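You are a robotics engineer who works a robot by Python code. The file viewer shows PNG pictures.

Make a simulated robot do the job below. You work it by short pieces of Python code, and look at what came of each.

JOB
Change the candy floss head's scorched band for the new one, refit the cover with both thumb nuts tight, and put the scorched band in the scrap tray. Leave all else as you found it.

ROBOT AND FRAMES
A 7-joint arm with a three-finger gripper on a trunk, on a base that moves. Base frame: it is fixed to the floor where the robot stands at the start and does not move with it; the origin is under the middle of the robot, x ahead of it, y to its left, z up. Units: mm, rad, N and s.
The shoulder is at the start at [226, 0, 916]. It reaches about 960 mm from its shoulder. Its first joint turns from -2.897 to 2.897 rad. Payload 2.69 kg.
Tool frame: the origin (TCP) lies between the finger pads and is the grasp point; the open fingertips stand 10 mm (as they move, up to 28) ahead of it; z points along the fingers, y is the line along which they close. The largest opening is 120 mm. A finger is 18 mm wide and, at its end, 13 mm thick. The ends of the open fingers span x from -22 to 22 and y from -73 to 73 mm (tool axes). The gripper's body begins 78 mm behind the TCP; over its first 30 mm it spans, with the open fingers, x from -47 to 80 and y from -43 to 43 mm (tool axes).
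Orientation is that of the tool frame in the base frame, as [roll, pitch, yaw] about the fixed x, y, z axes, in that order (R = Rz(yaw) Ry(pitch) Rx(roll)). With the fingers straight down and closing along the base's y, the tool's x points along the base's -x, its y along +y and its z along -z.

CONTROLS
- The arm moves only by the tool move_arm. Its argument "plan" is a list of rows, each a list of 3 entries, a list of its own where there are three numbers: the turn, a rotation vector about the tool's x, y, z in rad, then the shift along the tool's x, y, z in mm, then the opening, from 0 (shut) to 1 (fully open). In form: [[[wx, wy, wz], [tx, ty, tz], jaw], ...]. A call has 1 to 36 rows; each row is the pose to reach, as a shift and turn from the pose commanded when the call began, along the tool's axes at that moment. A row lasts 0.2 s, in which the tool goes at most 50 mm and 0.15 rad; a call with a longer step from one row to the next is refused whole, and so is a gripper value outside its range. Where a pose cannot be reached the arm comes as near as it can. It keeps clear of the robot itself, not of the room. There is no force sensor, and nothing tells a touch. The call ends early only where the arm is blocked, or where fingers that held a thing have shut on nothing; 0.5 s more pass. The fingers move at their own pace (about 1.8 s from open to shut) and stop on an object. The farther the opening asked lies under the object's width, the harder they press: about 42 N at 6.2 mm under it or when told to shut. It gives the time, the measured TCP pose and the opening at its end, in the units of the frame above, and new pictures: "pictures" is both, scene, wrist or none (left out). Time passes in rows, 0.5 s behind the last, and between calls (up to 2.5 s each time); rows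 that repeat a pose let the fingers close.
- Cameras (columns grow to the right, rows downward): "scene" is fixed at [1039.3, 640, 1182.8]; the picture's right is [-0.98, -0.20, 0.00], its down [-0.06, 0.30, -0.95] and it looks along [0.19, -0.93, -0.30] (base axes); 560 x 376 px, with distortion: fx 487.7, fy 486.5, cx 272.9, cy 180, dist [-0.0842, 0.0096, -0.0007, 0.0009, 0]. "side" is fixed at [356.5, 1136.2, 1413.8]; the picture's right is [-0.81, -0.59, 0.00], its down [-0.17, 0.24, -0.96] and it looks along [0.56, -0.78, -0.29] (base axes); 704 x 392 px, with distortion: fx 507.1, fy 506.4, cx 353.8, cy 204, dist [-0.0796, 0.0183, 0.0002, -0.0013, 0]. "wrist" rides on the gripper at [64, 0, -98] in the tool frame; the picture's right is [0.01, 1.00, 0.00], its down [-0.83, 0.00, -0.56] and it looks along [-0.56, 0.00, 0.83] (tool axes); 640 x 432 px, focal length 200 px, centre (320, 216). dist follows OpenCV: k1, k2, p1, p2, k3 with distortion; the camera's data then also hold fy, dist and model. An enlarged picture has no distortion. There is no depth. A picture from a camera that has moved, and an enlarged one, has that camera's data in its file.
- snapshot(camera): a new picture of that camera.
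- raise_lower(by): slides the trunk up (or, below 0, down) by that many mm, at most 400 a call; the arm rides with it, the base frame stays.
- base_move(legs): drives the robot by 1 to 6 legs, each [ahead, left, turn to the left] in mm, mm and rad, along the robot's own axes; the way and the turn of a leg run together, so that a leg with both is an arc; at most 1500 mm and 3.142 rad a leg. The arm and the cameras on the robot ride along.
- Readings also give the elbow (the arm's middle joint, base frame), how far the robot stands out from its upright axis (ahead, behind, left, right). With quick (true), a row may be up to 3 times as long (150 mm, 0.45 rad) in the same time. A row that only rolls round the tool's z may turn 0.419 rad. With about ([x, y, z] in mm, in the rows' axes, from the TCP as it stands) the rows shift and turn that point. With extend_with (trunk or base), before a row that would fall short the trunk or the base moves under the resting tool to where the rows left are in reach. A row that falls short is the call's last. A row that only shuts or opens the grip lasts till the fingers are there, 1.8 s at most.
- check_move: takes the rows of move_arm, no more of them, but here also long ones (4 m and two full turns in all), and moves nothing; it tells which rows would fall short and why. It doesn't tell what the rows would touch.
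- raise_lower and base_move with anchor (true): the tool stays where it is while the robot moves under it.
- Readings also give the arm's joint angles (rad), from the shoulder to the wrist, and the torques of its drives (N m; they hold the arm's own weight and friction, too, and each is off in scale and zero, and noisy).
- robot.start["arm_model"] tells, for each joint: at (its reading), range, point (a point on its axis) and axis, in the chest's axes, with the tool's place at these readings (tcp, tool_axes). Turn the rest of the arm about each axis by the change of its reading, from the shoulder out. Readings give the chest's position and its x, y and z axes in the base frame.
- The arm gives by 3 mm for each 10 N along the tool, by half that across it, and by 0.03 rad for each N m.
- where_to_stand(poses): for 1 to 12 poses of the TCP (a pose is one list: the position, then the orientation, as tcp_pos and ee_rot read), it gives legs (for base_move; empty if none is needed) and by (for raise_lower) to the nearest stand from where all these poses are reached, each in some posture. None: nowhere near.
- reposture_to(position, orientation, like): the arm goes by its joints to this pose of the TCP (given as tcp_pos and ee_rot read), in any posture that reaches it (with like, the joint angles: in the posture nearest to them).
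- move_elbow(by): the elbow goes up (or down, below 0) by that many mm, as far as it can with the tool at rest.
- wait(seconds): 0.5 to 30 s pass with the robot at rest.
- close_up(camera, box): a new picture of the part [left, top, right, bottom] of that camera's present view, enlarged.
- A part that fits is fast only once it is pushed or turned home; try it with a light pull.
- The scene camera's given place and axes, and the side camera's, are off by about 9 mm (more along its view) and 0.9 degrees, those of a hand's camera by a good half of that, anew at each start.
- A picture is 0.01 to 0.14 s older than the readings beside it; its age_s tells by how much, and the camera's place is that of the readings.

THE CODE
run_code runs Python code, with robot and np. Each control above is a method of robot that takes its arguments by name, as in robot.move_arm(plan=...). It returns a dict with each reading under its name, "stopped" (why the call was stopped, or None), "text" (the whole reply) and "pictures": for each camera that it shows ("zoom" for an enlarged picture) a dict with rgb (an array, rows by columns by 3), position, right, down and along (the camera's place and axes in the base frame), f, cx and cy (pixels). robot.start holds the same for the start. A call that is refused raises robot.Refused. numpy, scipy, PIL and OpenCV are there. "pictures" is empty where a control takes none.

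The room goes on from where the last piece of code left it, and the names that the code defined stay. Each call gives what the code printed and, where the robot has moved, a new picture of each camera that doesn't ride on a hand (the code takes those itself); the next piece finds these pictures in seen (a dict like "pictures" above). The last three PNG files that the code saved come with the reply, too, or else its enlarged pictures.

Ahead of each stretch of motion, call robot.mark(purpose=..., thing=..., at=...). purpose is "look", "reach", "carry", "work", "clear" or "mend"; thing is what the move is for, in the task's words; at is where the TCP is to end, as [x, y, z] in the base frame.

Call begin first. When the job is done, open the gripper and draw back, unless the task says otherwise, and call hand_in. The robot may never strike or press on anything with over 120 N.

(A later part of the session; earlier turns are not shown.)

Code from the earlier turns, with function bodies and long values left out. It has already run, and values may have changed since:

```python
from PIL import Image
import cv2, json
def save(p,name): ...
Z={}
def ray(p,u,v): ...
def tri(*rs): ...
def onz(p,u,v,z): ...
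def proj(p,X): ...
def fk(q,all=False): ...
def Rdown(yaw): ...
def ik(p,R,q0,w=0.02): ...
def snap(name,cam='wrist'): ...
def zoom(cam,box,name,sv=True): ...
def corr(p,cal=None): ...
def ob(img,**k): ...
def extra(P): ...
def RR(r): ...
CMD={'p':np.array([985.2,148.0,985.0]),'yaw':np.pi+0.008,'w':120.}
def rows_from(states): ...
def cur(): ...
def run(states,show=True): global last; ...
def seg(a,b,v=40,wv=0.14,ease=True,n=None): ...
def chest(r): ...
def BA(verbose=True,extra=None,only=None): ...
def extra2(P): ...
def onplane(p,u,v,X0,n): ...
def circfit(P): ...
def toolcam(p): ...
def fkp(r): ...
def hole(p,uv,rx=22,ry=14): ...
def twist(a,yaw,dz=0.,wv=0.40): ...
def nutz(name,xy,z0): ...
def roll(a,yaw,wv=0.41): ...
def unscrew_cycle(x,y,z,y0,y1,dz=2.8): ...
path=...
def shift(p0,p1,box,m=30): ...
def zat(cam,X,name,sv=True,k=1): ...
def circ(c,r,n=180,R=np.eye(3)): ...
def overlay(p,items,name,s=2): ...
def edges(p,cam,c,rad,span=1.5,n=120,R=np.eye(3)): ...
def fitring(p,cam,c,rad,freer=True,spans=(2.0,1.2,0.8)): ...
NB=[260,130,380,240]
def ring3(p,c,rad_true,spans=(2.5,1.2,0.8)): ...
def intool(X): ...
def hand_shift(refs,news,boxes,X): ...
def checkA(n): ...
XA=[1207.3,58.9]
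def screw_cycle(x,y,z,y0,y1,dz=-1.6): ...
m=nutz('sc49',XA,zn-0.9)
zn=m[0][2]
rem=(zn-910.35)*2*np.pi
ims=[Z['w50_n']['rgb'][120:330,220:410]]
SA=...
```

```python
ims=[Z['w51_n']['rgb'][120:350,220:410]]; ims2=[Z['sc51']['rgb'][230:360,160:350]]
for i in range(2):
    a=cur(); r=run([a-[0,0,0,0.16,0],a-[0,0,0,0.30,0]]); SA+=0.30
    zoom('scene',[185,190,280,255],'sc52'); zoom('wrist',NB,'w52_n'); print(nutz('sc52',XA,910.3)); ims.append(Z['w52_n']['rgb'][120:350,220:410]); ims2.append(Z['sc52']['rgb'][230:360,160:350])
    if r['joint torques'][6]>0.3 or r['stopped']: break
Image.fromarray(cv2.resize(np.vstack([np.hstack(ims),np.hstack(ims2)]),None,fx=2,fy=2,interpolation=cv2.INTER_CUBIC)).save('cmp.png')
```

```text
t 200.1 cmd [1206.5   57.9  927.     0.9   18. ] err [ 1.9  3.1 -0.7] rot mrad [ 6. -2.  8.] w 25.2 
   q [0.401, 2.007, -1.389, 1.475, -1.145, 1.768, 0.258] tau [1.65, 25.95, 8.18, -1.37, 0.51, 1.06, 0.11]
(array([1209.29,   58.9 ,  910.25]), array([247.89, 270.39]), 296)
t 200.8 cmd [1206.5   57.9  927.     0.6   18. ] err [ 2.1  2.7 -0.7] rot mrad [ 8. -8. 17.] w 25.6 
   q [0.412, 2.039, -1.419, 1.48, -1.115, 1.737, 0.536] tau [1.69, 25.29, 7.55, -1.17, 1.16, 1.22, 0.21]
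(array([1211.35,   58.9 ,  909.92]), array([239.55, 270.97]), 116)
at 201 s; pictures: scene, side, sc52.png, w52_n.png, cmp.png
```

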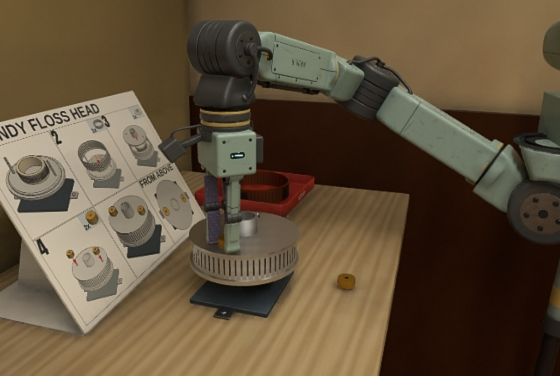

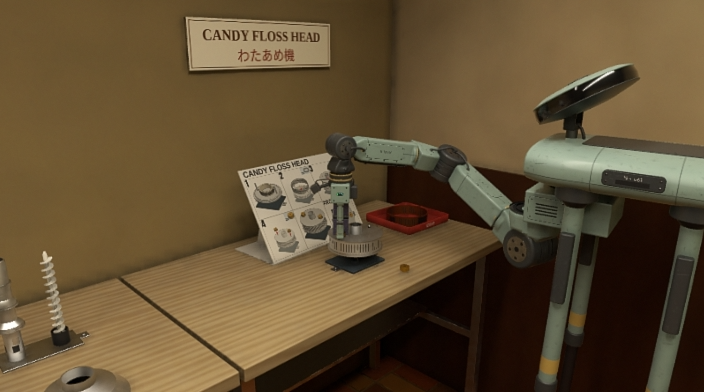

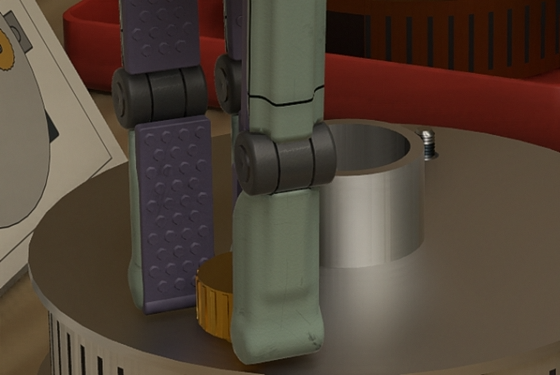

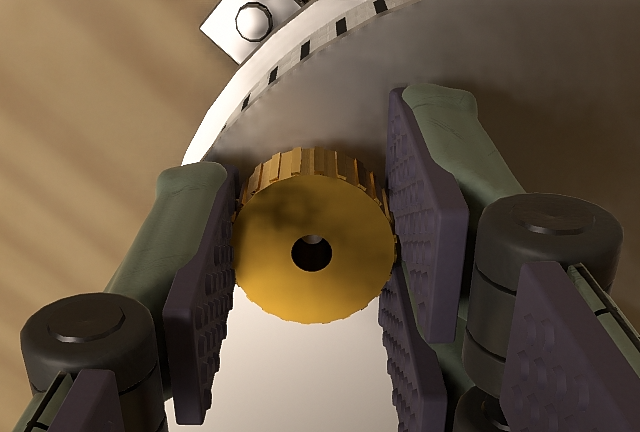

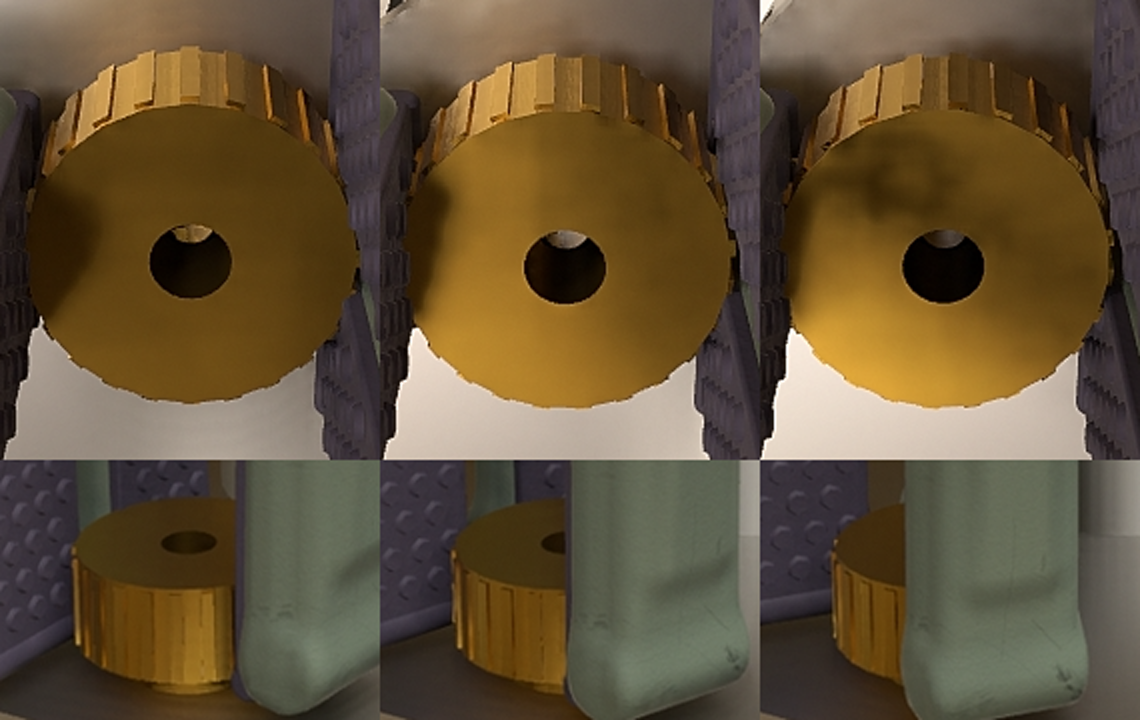

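```python
a=cur(); r=run([a-[0,0,0,0.12,0],a-[0,0,0,0.22,0]]); SA+=0.22
zoom('scene',[185,190,280,255],'sc53'); zoom('wrist',NB,'w53_n',False)
A_=np.hstack([Z[k]['rgb'][120:350,220:410] for k in ['w52_n','w53_n']]); B_=np.hstack([cv2.resize(Z[k]['rgb'][245:345,170:265],None,fx=2,fy=2,interpolation=cv2.INTER_CUBIC) for k in ['sc52','sc53']])
Image.fromarray(cv2.resize(np.vstack([A_,B_]),None,fx=2,fy=2,interpolation=cv2.INTER_CUBIC)).save('cmp.png')
```

```text
t 201.5 cmd [1206.5    57.9   927.      0.38   18.  ] err [-0.4  2.2 -1.8] rot mrad [0. 1. 6.] w 25.0 
   q [0.401, 2.014, -1.401, 1.475, -1.134, 1.766, 0.778] tau [1.2, 25.48, 7.88, -2.16, 0.03, 0.33, 0.01]
at 201 s; pictures: scene, side, sc53.png, cmp.png
```

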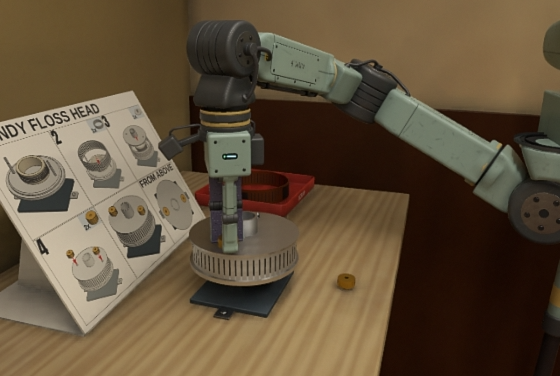

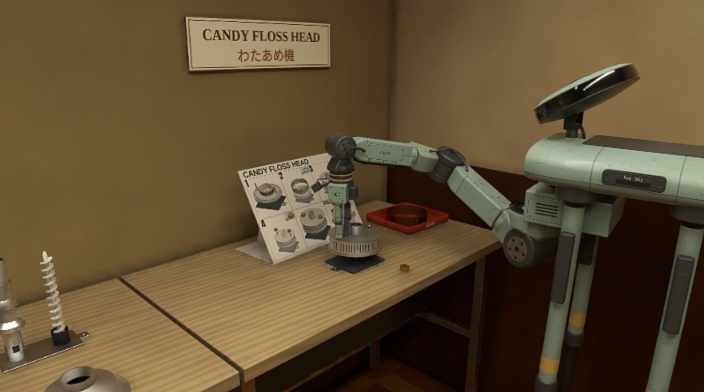

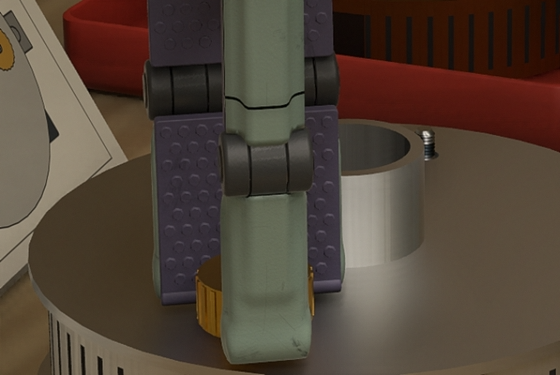

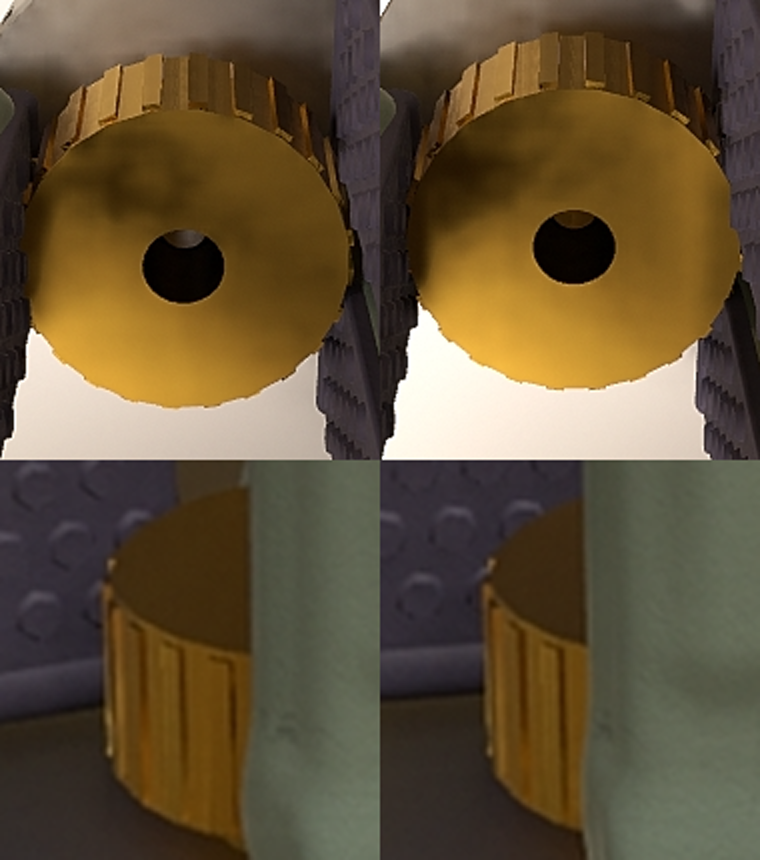

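```python
robot.mark(purpose='clear',thing='first thumb nut',at=[1206.5,58,962])
a=cur(); a[4]=35
r=run([a,a+[0,0.5,10,0,0],a+[0,1,26,0,0],a+[0,1,36,0.1,0]])
zoom('scene',[185,190,280,255],'sc54'); print(nutz('sc54',XA,910.3))
robot.mark(purpose='reach',thing='second thumb nut',at=[1045,-35,832])
r=run(path([cur(),[1170,40,972,0.95,44],[1080,-12,958,1.8,44],[1049,-33,915,2.5,44],[1045.5,-35.5,866,3.0,44]],v=36))
zoom('wrist',[260,110,380,220],'w55_a'); zoom('scene',[185,190,280,255],'sc55')
print(nutz('sc55',XA,910.3),fitring(Z['sc55'],corr(Z['sc55']),[1199.8,-0.9,894],82))
print(fitring(Z['w55_a'],toolcam(Z['w55_a']),[0,0,50.6],3.3,spans=(2.5,1.5,.7)))
```

```text
t 203.0 cmd [1206.5    58.9   963.      0.48   35.  ] err [-0.2  1.4 -2.3] rot mrad [ 4.  3. -4.] w 35.0 
   q [0.375, 2.051, -1.367, 1.396, -1.115, 1.831, 0.665] tau [0.1, 25.63, 7.83, -1.81, -0.1, 0.19, -0.27]
(array([1207.78,   58.9 ,  910.26]), array([254. , 270.9]), 261)
t 207.0 cmd [1045.5  -35.5  866.     3.    44. ] err [ 0.1  2.6 -1.5] rot mrad [2. 1. 2.] w 43.6 
   q [0.803, 1.819, -1.138, 2.206, -1.107, 1.754, -1.494] tau [0.37, 18.51, 7.81, -2.11, 0.06, 0.13, -0.21]
(array([1207.76,   58.9 ,  910.25]), array([254.07, 270.93]), 260) (array([1200.4,   -2.5,  894. ]), 82.11, 64, 67)
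(array([-1.25, -0.79, 50.6 ]), 3.38, 120, 120)
at 207 s; pictures: scene, side, sc54.png, w55_a.png, sc55.png
```

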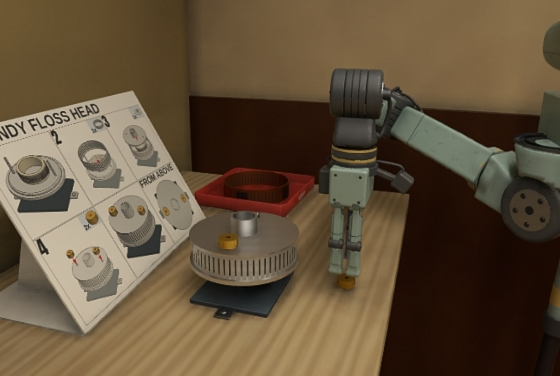

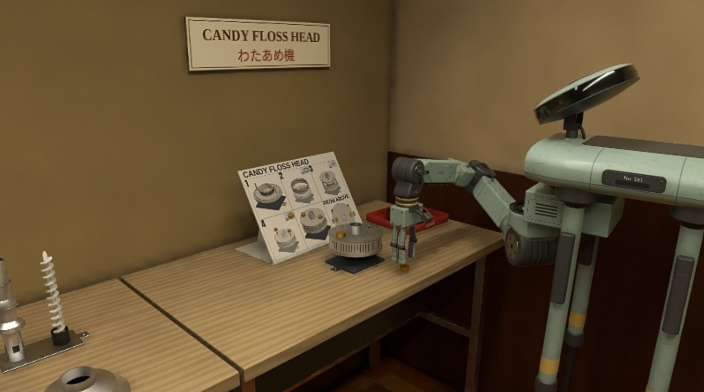

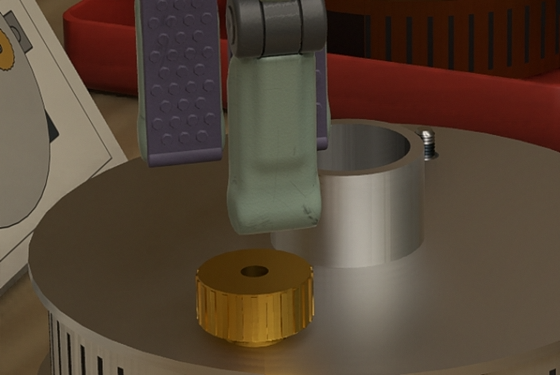

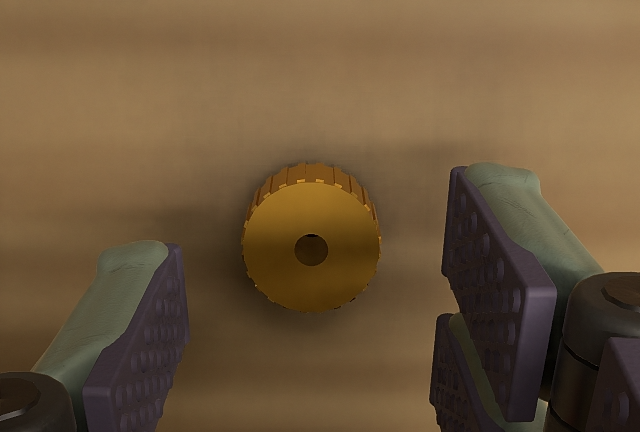

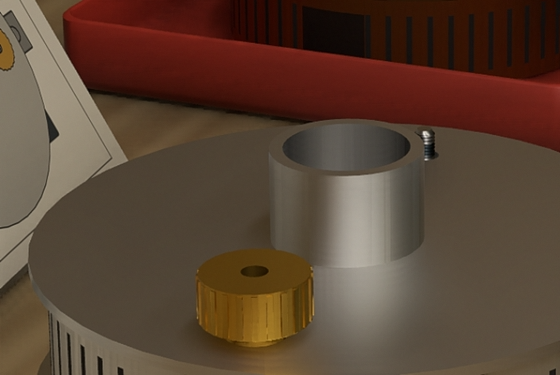

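```python
off=Rdown(CMD['yaw'])@np.array([-1.25,-0.79,0])
a=cur(); a[:2]+=off[:2]; a[2]=832; a[3]=3.35; a[4]=38
st=seg(cur(),a,v=12,wv=0.146); a=a.copy(); a[4]=18
r=run(st+[a])
def checkB(n):
    zoom('wrist',NB,f'w{n}_n'); zoom('scene',[210,175,305,240],f'sc{n}'); zoom('side',[320,195,410,255],f's{n}')
    n0=fitring(Z['w18_a'],toolcam(Z['w18_a']),[0,0,15.2],3.3,spans=(1.5,.7))[0]; n1=fitring(Z[f'w{n}_n'],toolcam(Z[f'w{n}_n']),[0,0,16],3.3,spans=(1.5,.7))[0]
    d,res=hand_shift(['sc18','s18'],[f'sc{n}',f's{n}'],[(245,25,412,200),(340,60,432,200)],[1192,-40,935])
    print(n0,n1,'hand vs ref',d,res,'-> stud-nut',-(d+Rdown(CMD['yaw'])@(n1-n0))[:2])
if 23<r['width']<28:
    robot.mark(purpose='carry',thing='second thumb nut',at=[1192,-61.5,931])
    x,y=a[:2]
    r=run(path([a,[x,y,862,3.4,18],[x+10,y-2,932,3.6,18],[1112,-50,966,3.8,18],[1180,-61,968,3.92,18],[1191.8,-62,955,3.93,18]],v=34)+[np.array([1191.8,-62,z,3.93,18]) for z in (945,938.5)])
    checkB(56)
```

```text
t 209.3 cmd [1046.63  -36.46  832.      3.35   18.  ] err [ 1.07  1.26 -1.7 ] rot mrad [-1. -2.  1.] w 25.3 
   q [0.813, 1.773, -1.211, 2.251, -1.183, 1.714, -1.84] tau [0.54, 18.45, 7.8, -1.64, 0.02, 0.1, -0.28]
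t 211.7 cmd [1191.8   -62.    938.5     3.93   18.  ] err [ 0.5  1.4 -1.8] rot mrad [ 4. -0.  1.] w 25.3 
   q [0.686, 1.874, -1.173, 1.656, -1.211, 1.918, -2.826] tau [0.12, 23.59, 8.47, -1.33, 0.11, 0.12, -0.23]
   sc56 [  1.59 -18.69] 0.947
   s56 [  2.09 -10.58] 0.978
[-0.14  0.33 15.2 ] [ 0.45 -0.4  16.  ] hand vs ref [-0.15 -1.35  4.83] [0.] -> stud-nut [0.05 2.29]
at 212 s; pictures: scene, side, w56_n.png, sc56.png, s56.png
```

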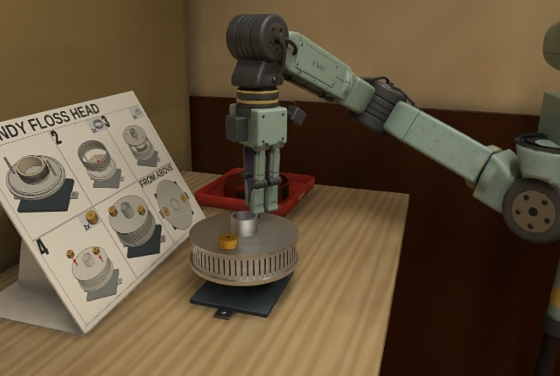

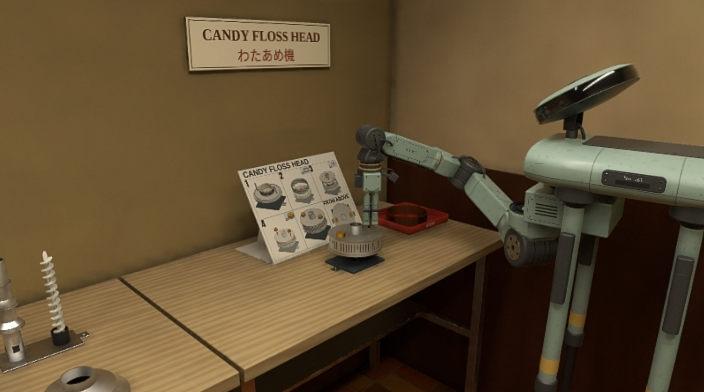

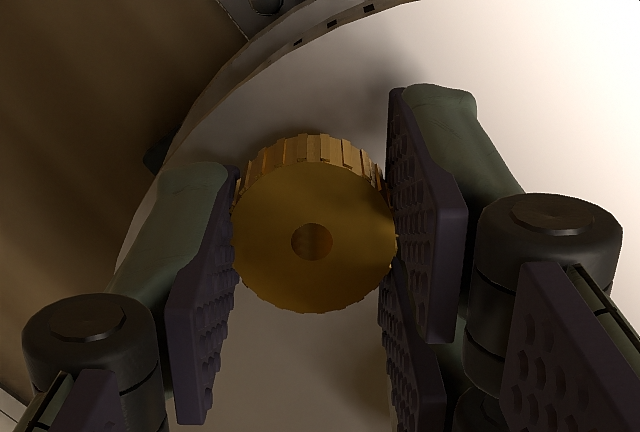

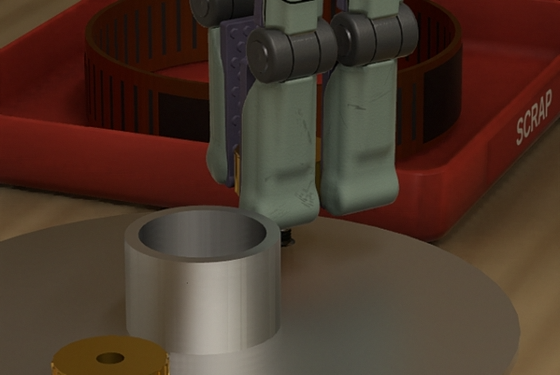

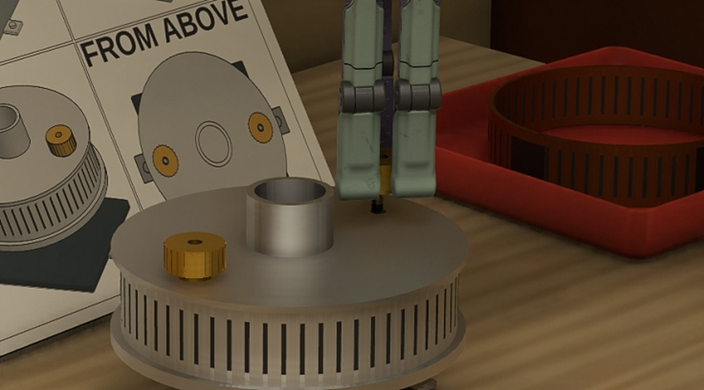

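```python
a=cur(); a[:3]+=[0.0,2.0,-1.5]
r=run([a]); checkB(57)
for k,zt in [('w18_a',932.2),('w57_n',935.6)]:
    p=Z[k]; g=intool([1200.4,-2,894]); g[2]=zt-894
    f=fitring(p,toolcam(p),g,82.1,freer=False); n1=fitring(p,toolcam(p),[0,0,15.2 if k=='w18_a' else 16],3.3,spans=(1.5,.7))[0]
    print(k,f,'cover centre - nut',Rdown(3.93)@(f[0]-n1))
```

```text
t 212.4 cmd [1191.8   -60.    937.      3.93   18.  ] err [ 0.6  1.7 -2.2] rot mrad [3. 1. 1.] w 25.3 
   q [0.681, 1.873, -1.176, 1.656, -1.213, 1.915, -2.822] tau [0.76, 23.39, 9.01, -1.18, -0.04, -0.01, -0.25]
   sc57 [ -1.89 -10.61] 0.957
   s57 [-2.06 -6.54] 0.976
[-0.14  0.33 15.2 ] [ 0.46 -0.41 16.  ] hand vs ref [0.16 1.49 3.51] [0.] -> stud-nut [-0.25 -0.54]
w18_a (array([-47.82,  36.18,  38.2 ]), 82.1, 15, 20) cover centre - nut [  8.18  59.09 -23.  ]
w57_n (array([-46.06,  34.63,  41.6 ]), 82.1, 18, 19) cover centre - nut [  7.95  57.7  -25.6 ]
at 212 s; pictures: scene, side, w57_n.png, sc57.png, s57.png
```

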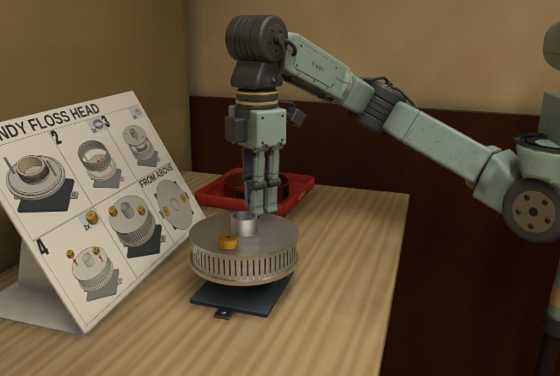

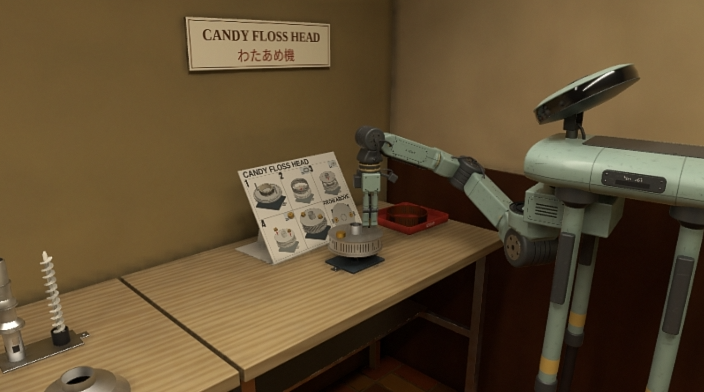

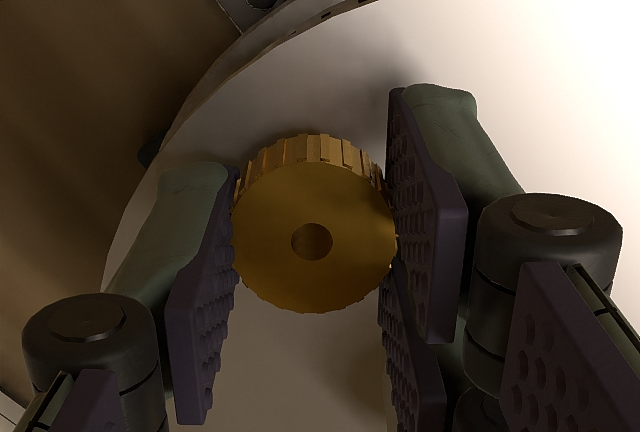

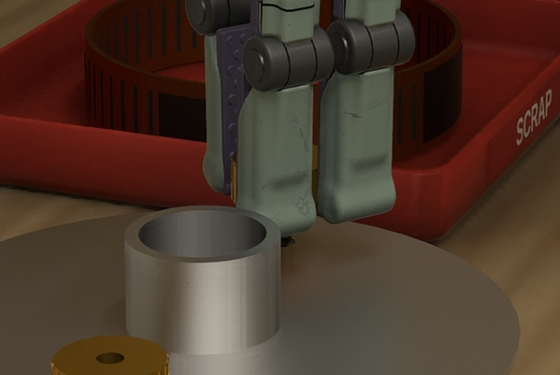

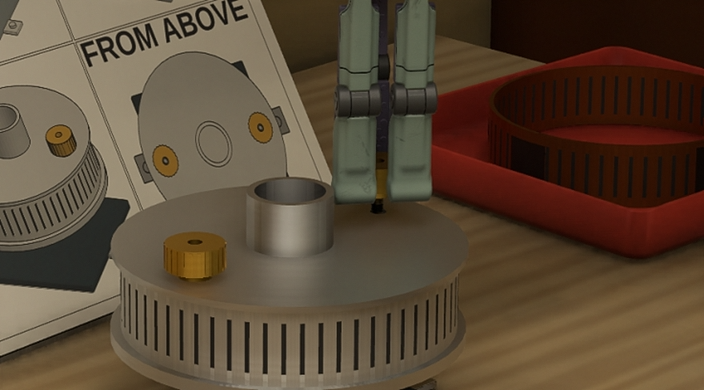

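```python
a=cur(); a[:2]+=[-0.2,-0.3]
r=run([np.r_[a[:2],z,a[3:]] for z in (935,933,930.5,928.5)])
checkB(58)
d,_=hand_shift(['sc18','s18'],['sc58','s58'],[(245,25,412,200),(340,60,432,200)],[1192,-40,935])
XBn=[1192.9,-60.8]
def nutzB(name,z0):
    p=corr(Z[name]); uv,ar=hole(p,proj(p,[*XBn,z0])[0],16,10); return onplane(p,*uv,[0,XBn[1],0],[0,1,0]),uv,round(ar)
if d[2]<-0.2:
    robot.mark(purpose='work',thing='second thumb nut (screw on)',at=[1191.8,-61,927])
    a=cur(); a[:2]=[1191.7,-60.8]
    r=run(twist(a,-1.83,dz=-0.2))
    zoom('scene',[210,175,305,240],'sc59'); zoom('wrist',NB,'w59_n')
    print(nutzB('sc15',910.3),nutzB('sc59',913.4))
```

```text
t 213.3 cmd [1191.6   -60.3   928.5     3.93   18.  ] err [ 1.3  1.7 -0.4] rot mrad [ 2. -3. -1.] w 25.3 
   q [0.684, 1.864, -1.182, 1.669, -1.222, 1.906, -2.819] tau [0.65, 20.88, 6.63, -0.2, 0.81, 0.54, -0.29]
   sc58 [-2.71  9.41] 0.957
   s58 [-1.7   5.22] 0.981
[-0.14  0.33 15.2 ] [ 0.47 -0.4  16.  ] hand vs ref [ 0.67  0.35 -2.59] [0.] -> stud-nut [-0.76  0.6 ]
   sc58 [-2.71  9.41] 0.957
   s58 [-1.7   5.22] 0.981
t 216.9 cmd [1191.7   -60.8   928.3    -1.83   18.  ] err [2.5 2.  0.4] rot mrad [ 2.  1. -4.] w 25.3 
   q [0.747, 2.047, -1.339, 1.669, -1.065, 1.73, 2.862] tau [0.22, 21.16, 7.23, -2.03, 0.32, 0.25, -0.25]
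(array([1192.96,  -60.8 ,  910.17]), array([280.06, 188.81]), 166) (array([1192.06,  -60.8 ,  913.28]), array([283.2 , 178.47]), 245)
at 217 s; pictures: scene, side, s58.png, sc59.png, w59_n.png
```

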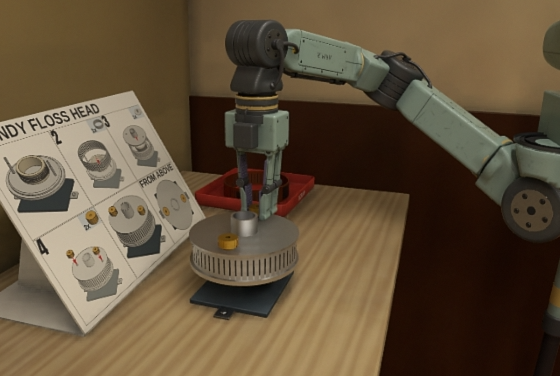

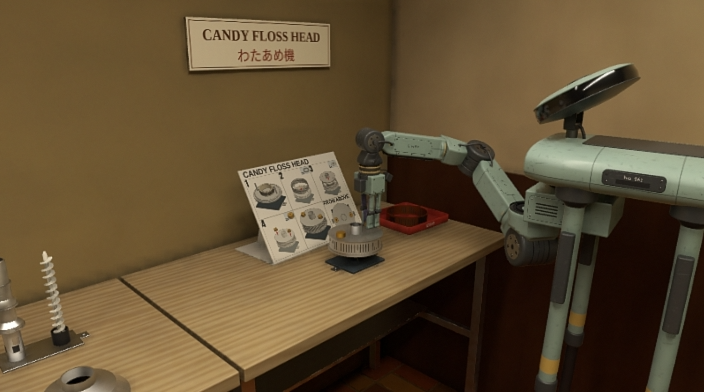

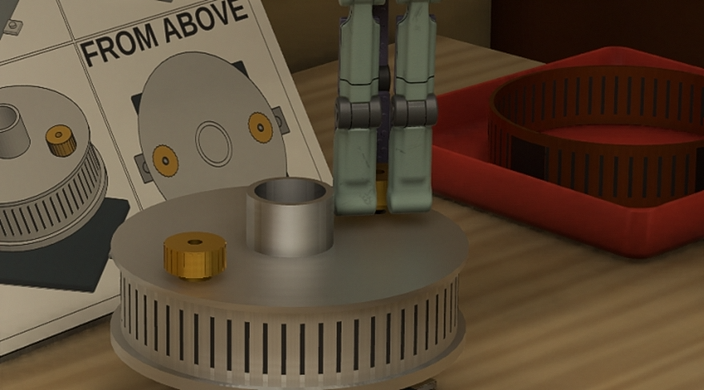

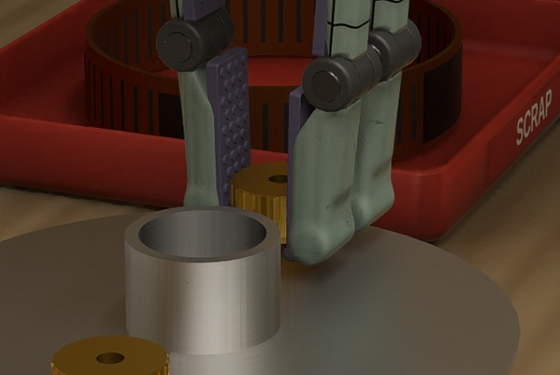

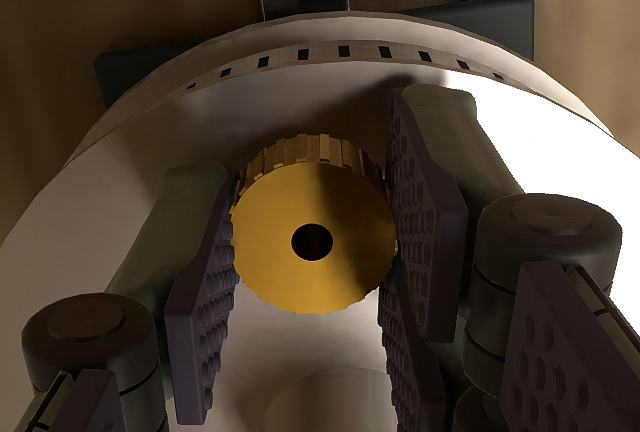

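```python
def nutzB(name,z0):
    p=corr(Z[name]); u,v=proj(p,[*XBn,z0])[0]; uv,ar=hole(p,(u-5,v),9,9); return onplane(p,280.06,uv[1],[0,XBn[1],0],[0,1,0])[2],uv,round(ar)
zB0=nutzB('sc15',910.3)[0]; zn=nutzB('sc59',913.3)[0]; print(zB0,zn)
for i in range(3):
    r=screw_cycle(1191.7,-61.3,zn+17.0,3.93,-1.83,dz=-1.3)
    zoom('scene',[210,175,305,240],'sc60'); zoom('wrist',NB,'w60_n')
    m=nutzB('sc60',zn-0.9); print(m); dzz=zn-m[0]; zn=m[0]
    if dzz<0.6 or r['stopped'] or zn-zB0<0.95: break
```

```text
910.1680455618928 913.1919293336757
t 225.3 cmd [1191.7   -61.3   928.89   -1.83   18.  ] err [ 2.5   1.6  -0.19] rot mrad [ 0. -3. -3.] w 25.3 
   q [0.761, 2.087, -1.367, 1.672, -1.035, 1.695, 2.841] tau [0.55, 20.67, 7.21, -1.28, 0.86, 0.34, -0.24]
(np.float64(912.2975002275873), array([276.97, 181.58]), 121)
t 234.1 cmd [1191.7   -61.3   928.     -1.83   18.  ] err [ 0.7  2.3 -0.8] rot mrad [-1. -0. -3.] w 25.8 
   q [0.75, 2.044, -1.333, 1.674, -1.072, 1.731, 2.864] tau [-0.45, 22.86, 8.31, -1.41, 1.2, 0.26, -0.25]
(np.float64(911.3389705156683), array([277.76, 184.83]), 132)
t 242.8 cmd [1191.7   -61.3   927.04   -1.83   18.  ] err [ 0.7   1.6  -0.34] rot mrad [ 2. -2. -1.] w 25.0 
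   q [0.759, 2.077, -1.361, 1.674, -1.04, 1.7, 2.843] tau [0.84, 21.37, 7.35, -2.07, 0.06, 0.29, -0.18]
(np.float64(910.4714889136103), array([277.61, 187.77]), 130)
at 243 s; pictures: scene, side, sc60.png, w60_n.png
```

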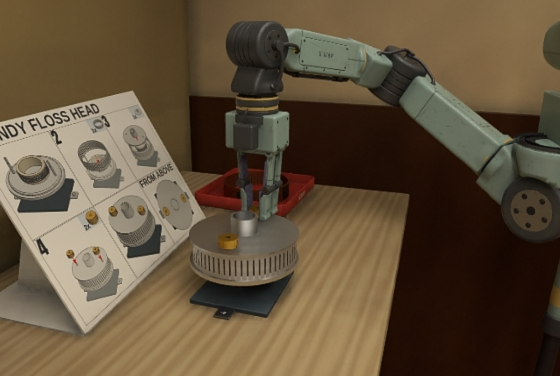

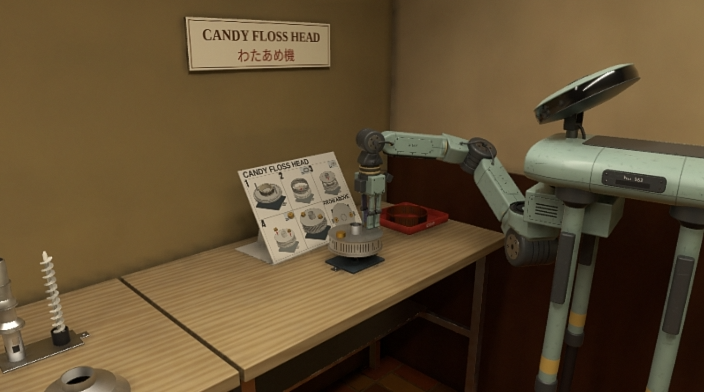

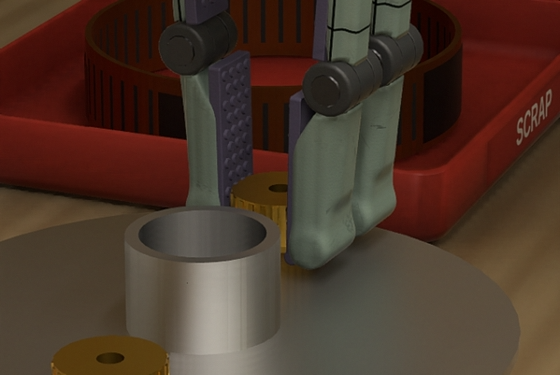

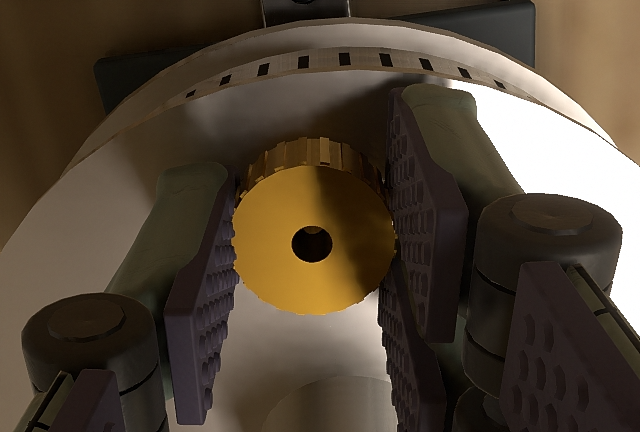

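```python
robot.mark(purpose='work',thing='second thumb nut (tighten)',at=[1191.7,-61.3,927])
r=screw_cycle(1191.7,-61.3,927.4,1.95,-1.15,dz=-0.4)
zoom('scene',[210,175,305,240],'sc61',False); print(nutzB('sc61',910.1))
a=cur(); r=run([a-[0,0,0,0.2,0],a-[0,0,0,0.38,0]])
zoom('scene',[210,175,305,240],'sc62'); print(nutzB('sc62',910.1))
Image.fromarray(cv2.resize(np.hstack([Z[k]['rgb'][160:270,215:345] for k in ['sc15','sc61','sc62']]),None,fx=3,fy=3,interpolation=cv2.INTER_CUBIC)).save('cmp.png')
```

```text
t 249.1 cmd [1191.7   -61.3   927.     -1.15   18.  ] err [ 2.6  1.5 -1. ] rot mrad [ 2. -4.  2.] w 25.0 
   q [0.74, 1.998, -1.299, 1.674, -1.108, 1.77, 2.197] tau [-0.08, 23.03, 8.28, -1.56, 1.14, 0.53, -0.07]
(np.float64(910.0899724355424), array([277.7 , 189.06]), 129)
t 249.8 cmd [1191.7   -61.3   927.     -1.53   18.  ] err [ 1.8  0.7 -1.7] rot mrad [-7. -3. 18.] w 25.0 
   q [0.754, 2.058, -1.346, 1.676, -1.063, 1.723, 2.536] tau [0.34, 21.83, 8.2, -2.38, 0.52, -0.5, 0.27]
(np.float64(910.0658708660405), array([277.62, 189.14]), 131)
at 250 s; pictures: scene, side, sc62.png, cmp.png
```

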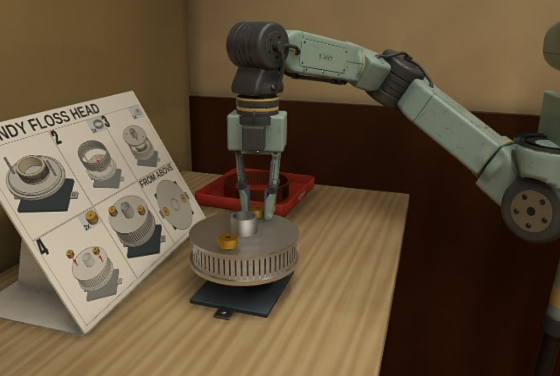

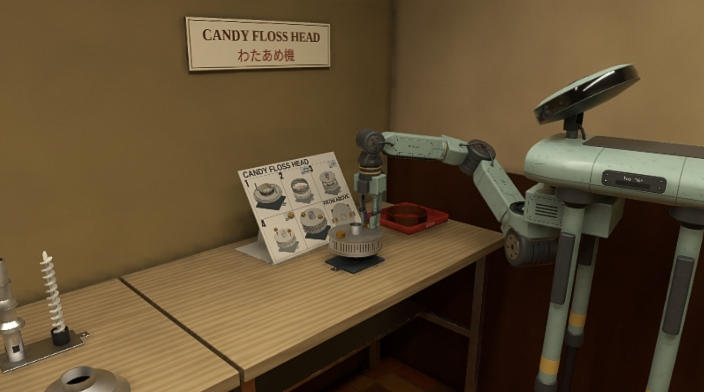

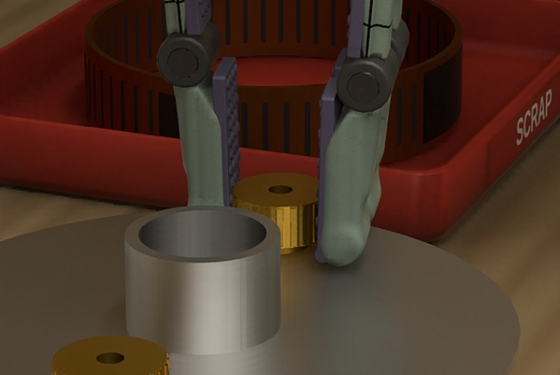

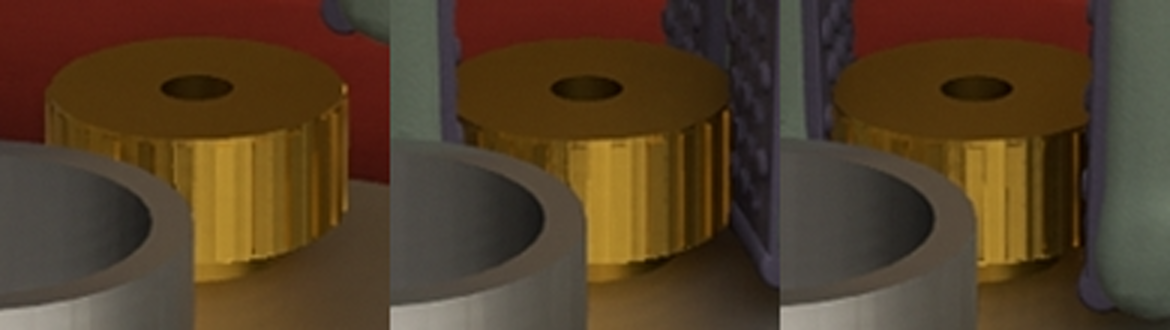

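```python
robot.mark(purpose='clear',thing='second thumb nut',at=[1060,-70,1020])
a=cur(); a[4]=36
b=a+[0,-0.5,12,0,0]; c=a+[0,-1,32,0,0]
r=run([a,b,c]+path([c,[1175,-63,995,a[3],70],[1120,-67,1016,a[3],110],[1060,-70,1020,a[3],120]],v=30))
zoom('scene',[175,190,315,330],'f_head'); zoom('side',[300,212,415,277],'f_side'); zoom('side',[230,140,460,310],'f_all')
zoom('scene',[185,190,280,255],'f_a',False); zoom('scene',[210,175,305,240],'f_b',False)
print('nut A',nutz('f_a',XA,910.3)[0][2]-nutz('sc4',XA,910.3)[0][2],'nut B',nutzB('f_b',910.1)[0]-zB0)
print('cover',fitring(Z['f_a'],corr(Z['f_a']),[1199.8,-0.9,894],82))
print('card',shift(Z['sidev'],Z['f_all'],(120,50,330,160),10),'tray',shift(Z['sidev'],Z['f_all'],(490,188,590,218),10))
```

```text
t 252.3 cmd [1060.    -70.   1020.     -1.53  120.  ] err [ 0.9  0.3 -1.4] rot mrad [ 2. -5. -5.] w 119.5 
   q [0.948, 2.126, -0.965, 1.878, -0.827, 1.874, 2.768] tau [0.16, 16.56, 6.25, -3.71, 0.13, 0.23, -0.26]
nut A -0.0914262380629225 nut B -0.10556286169469331
cover (array([1200.41,   -2.4 ,  894.  ]), 82.02, 59, 64)
card (array([-0., -0.], dtype=float32), 0.999) tray (array([0.01, 0.04], dtype=float32), 0.867)
at 252 s; pictures: scene, side, f_head.png, f_side.png, f_all.png
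```

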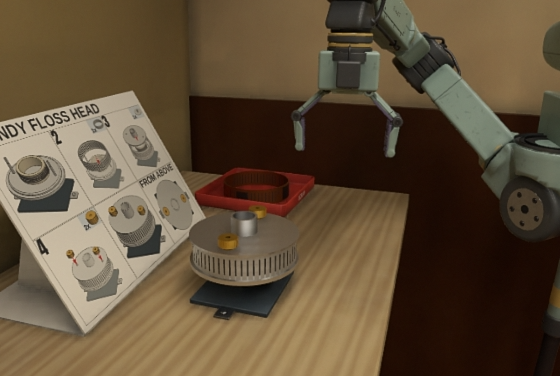

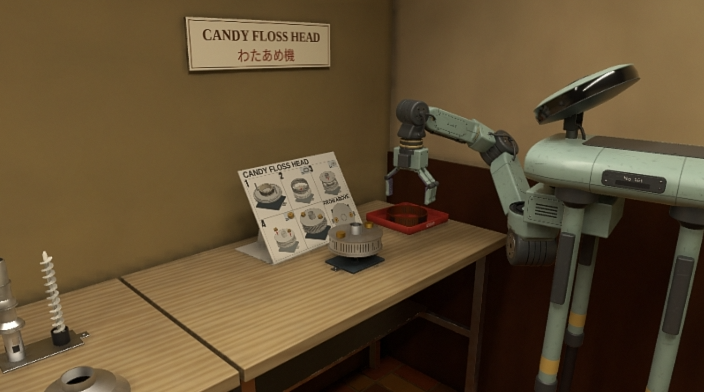

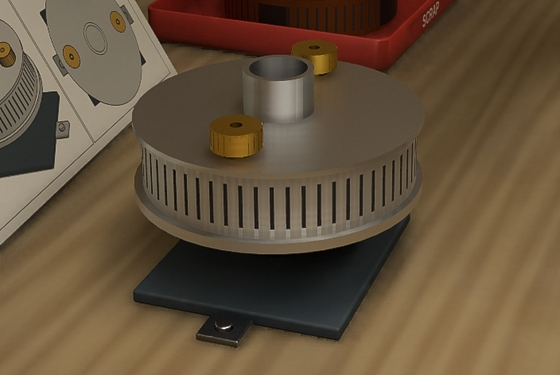

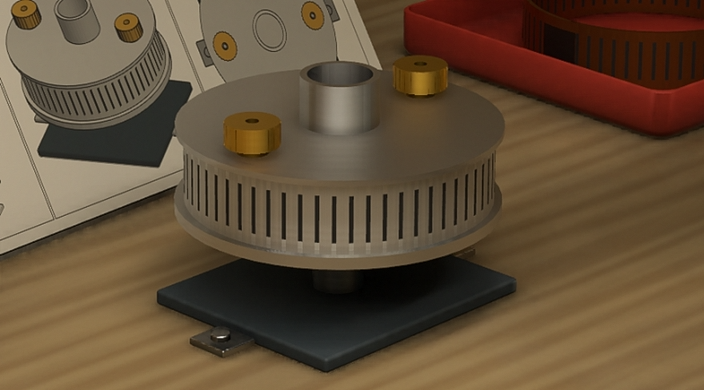

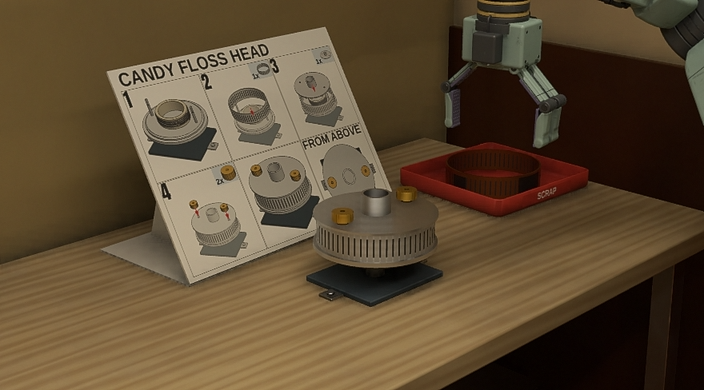

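Request:
hand_in()

```text
Handed in.
```

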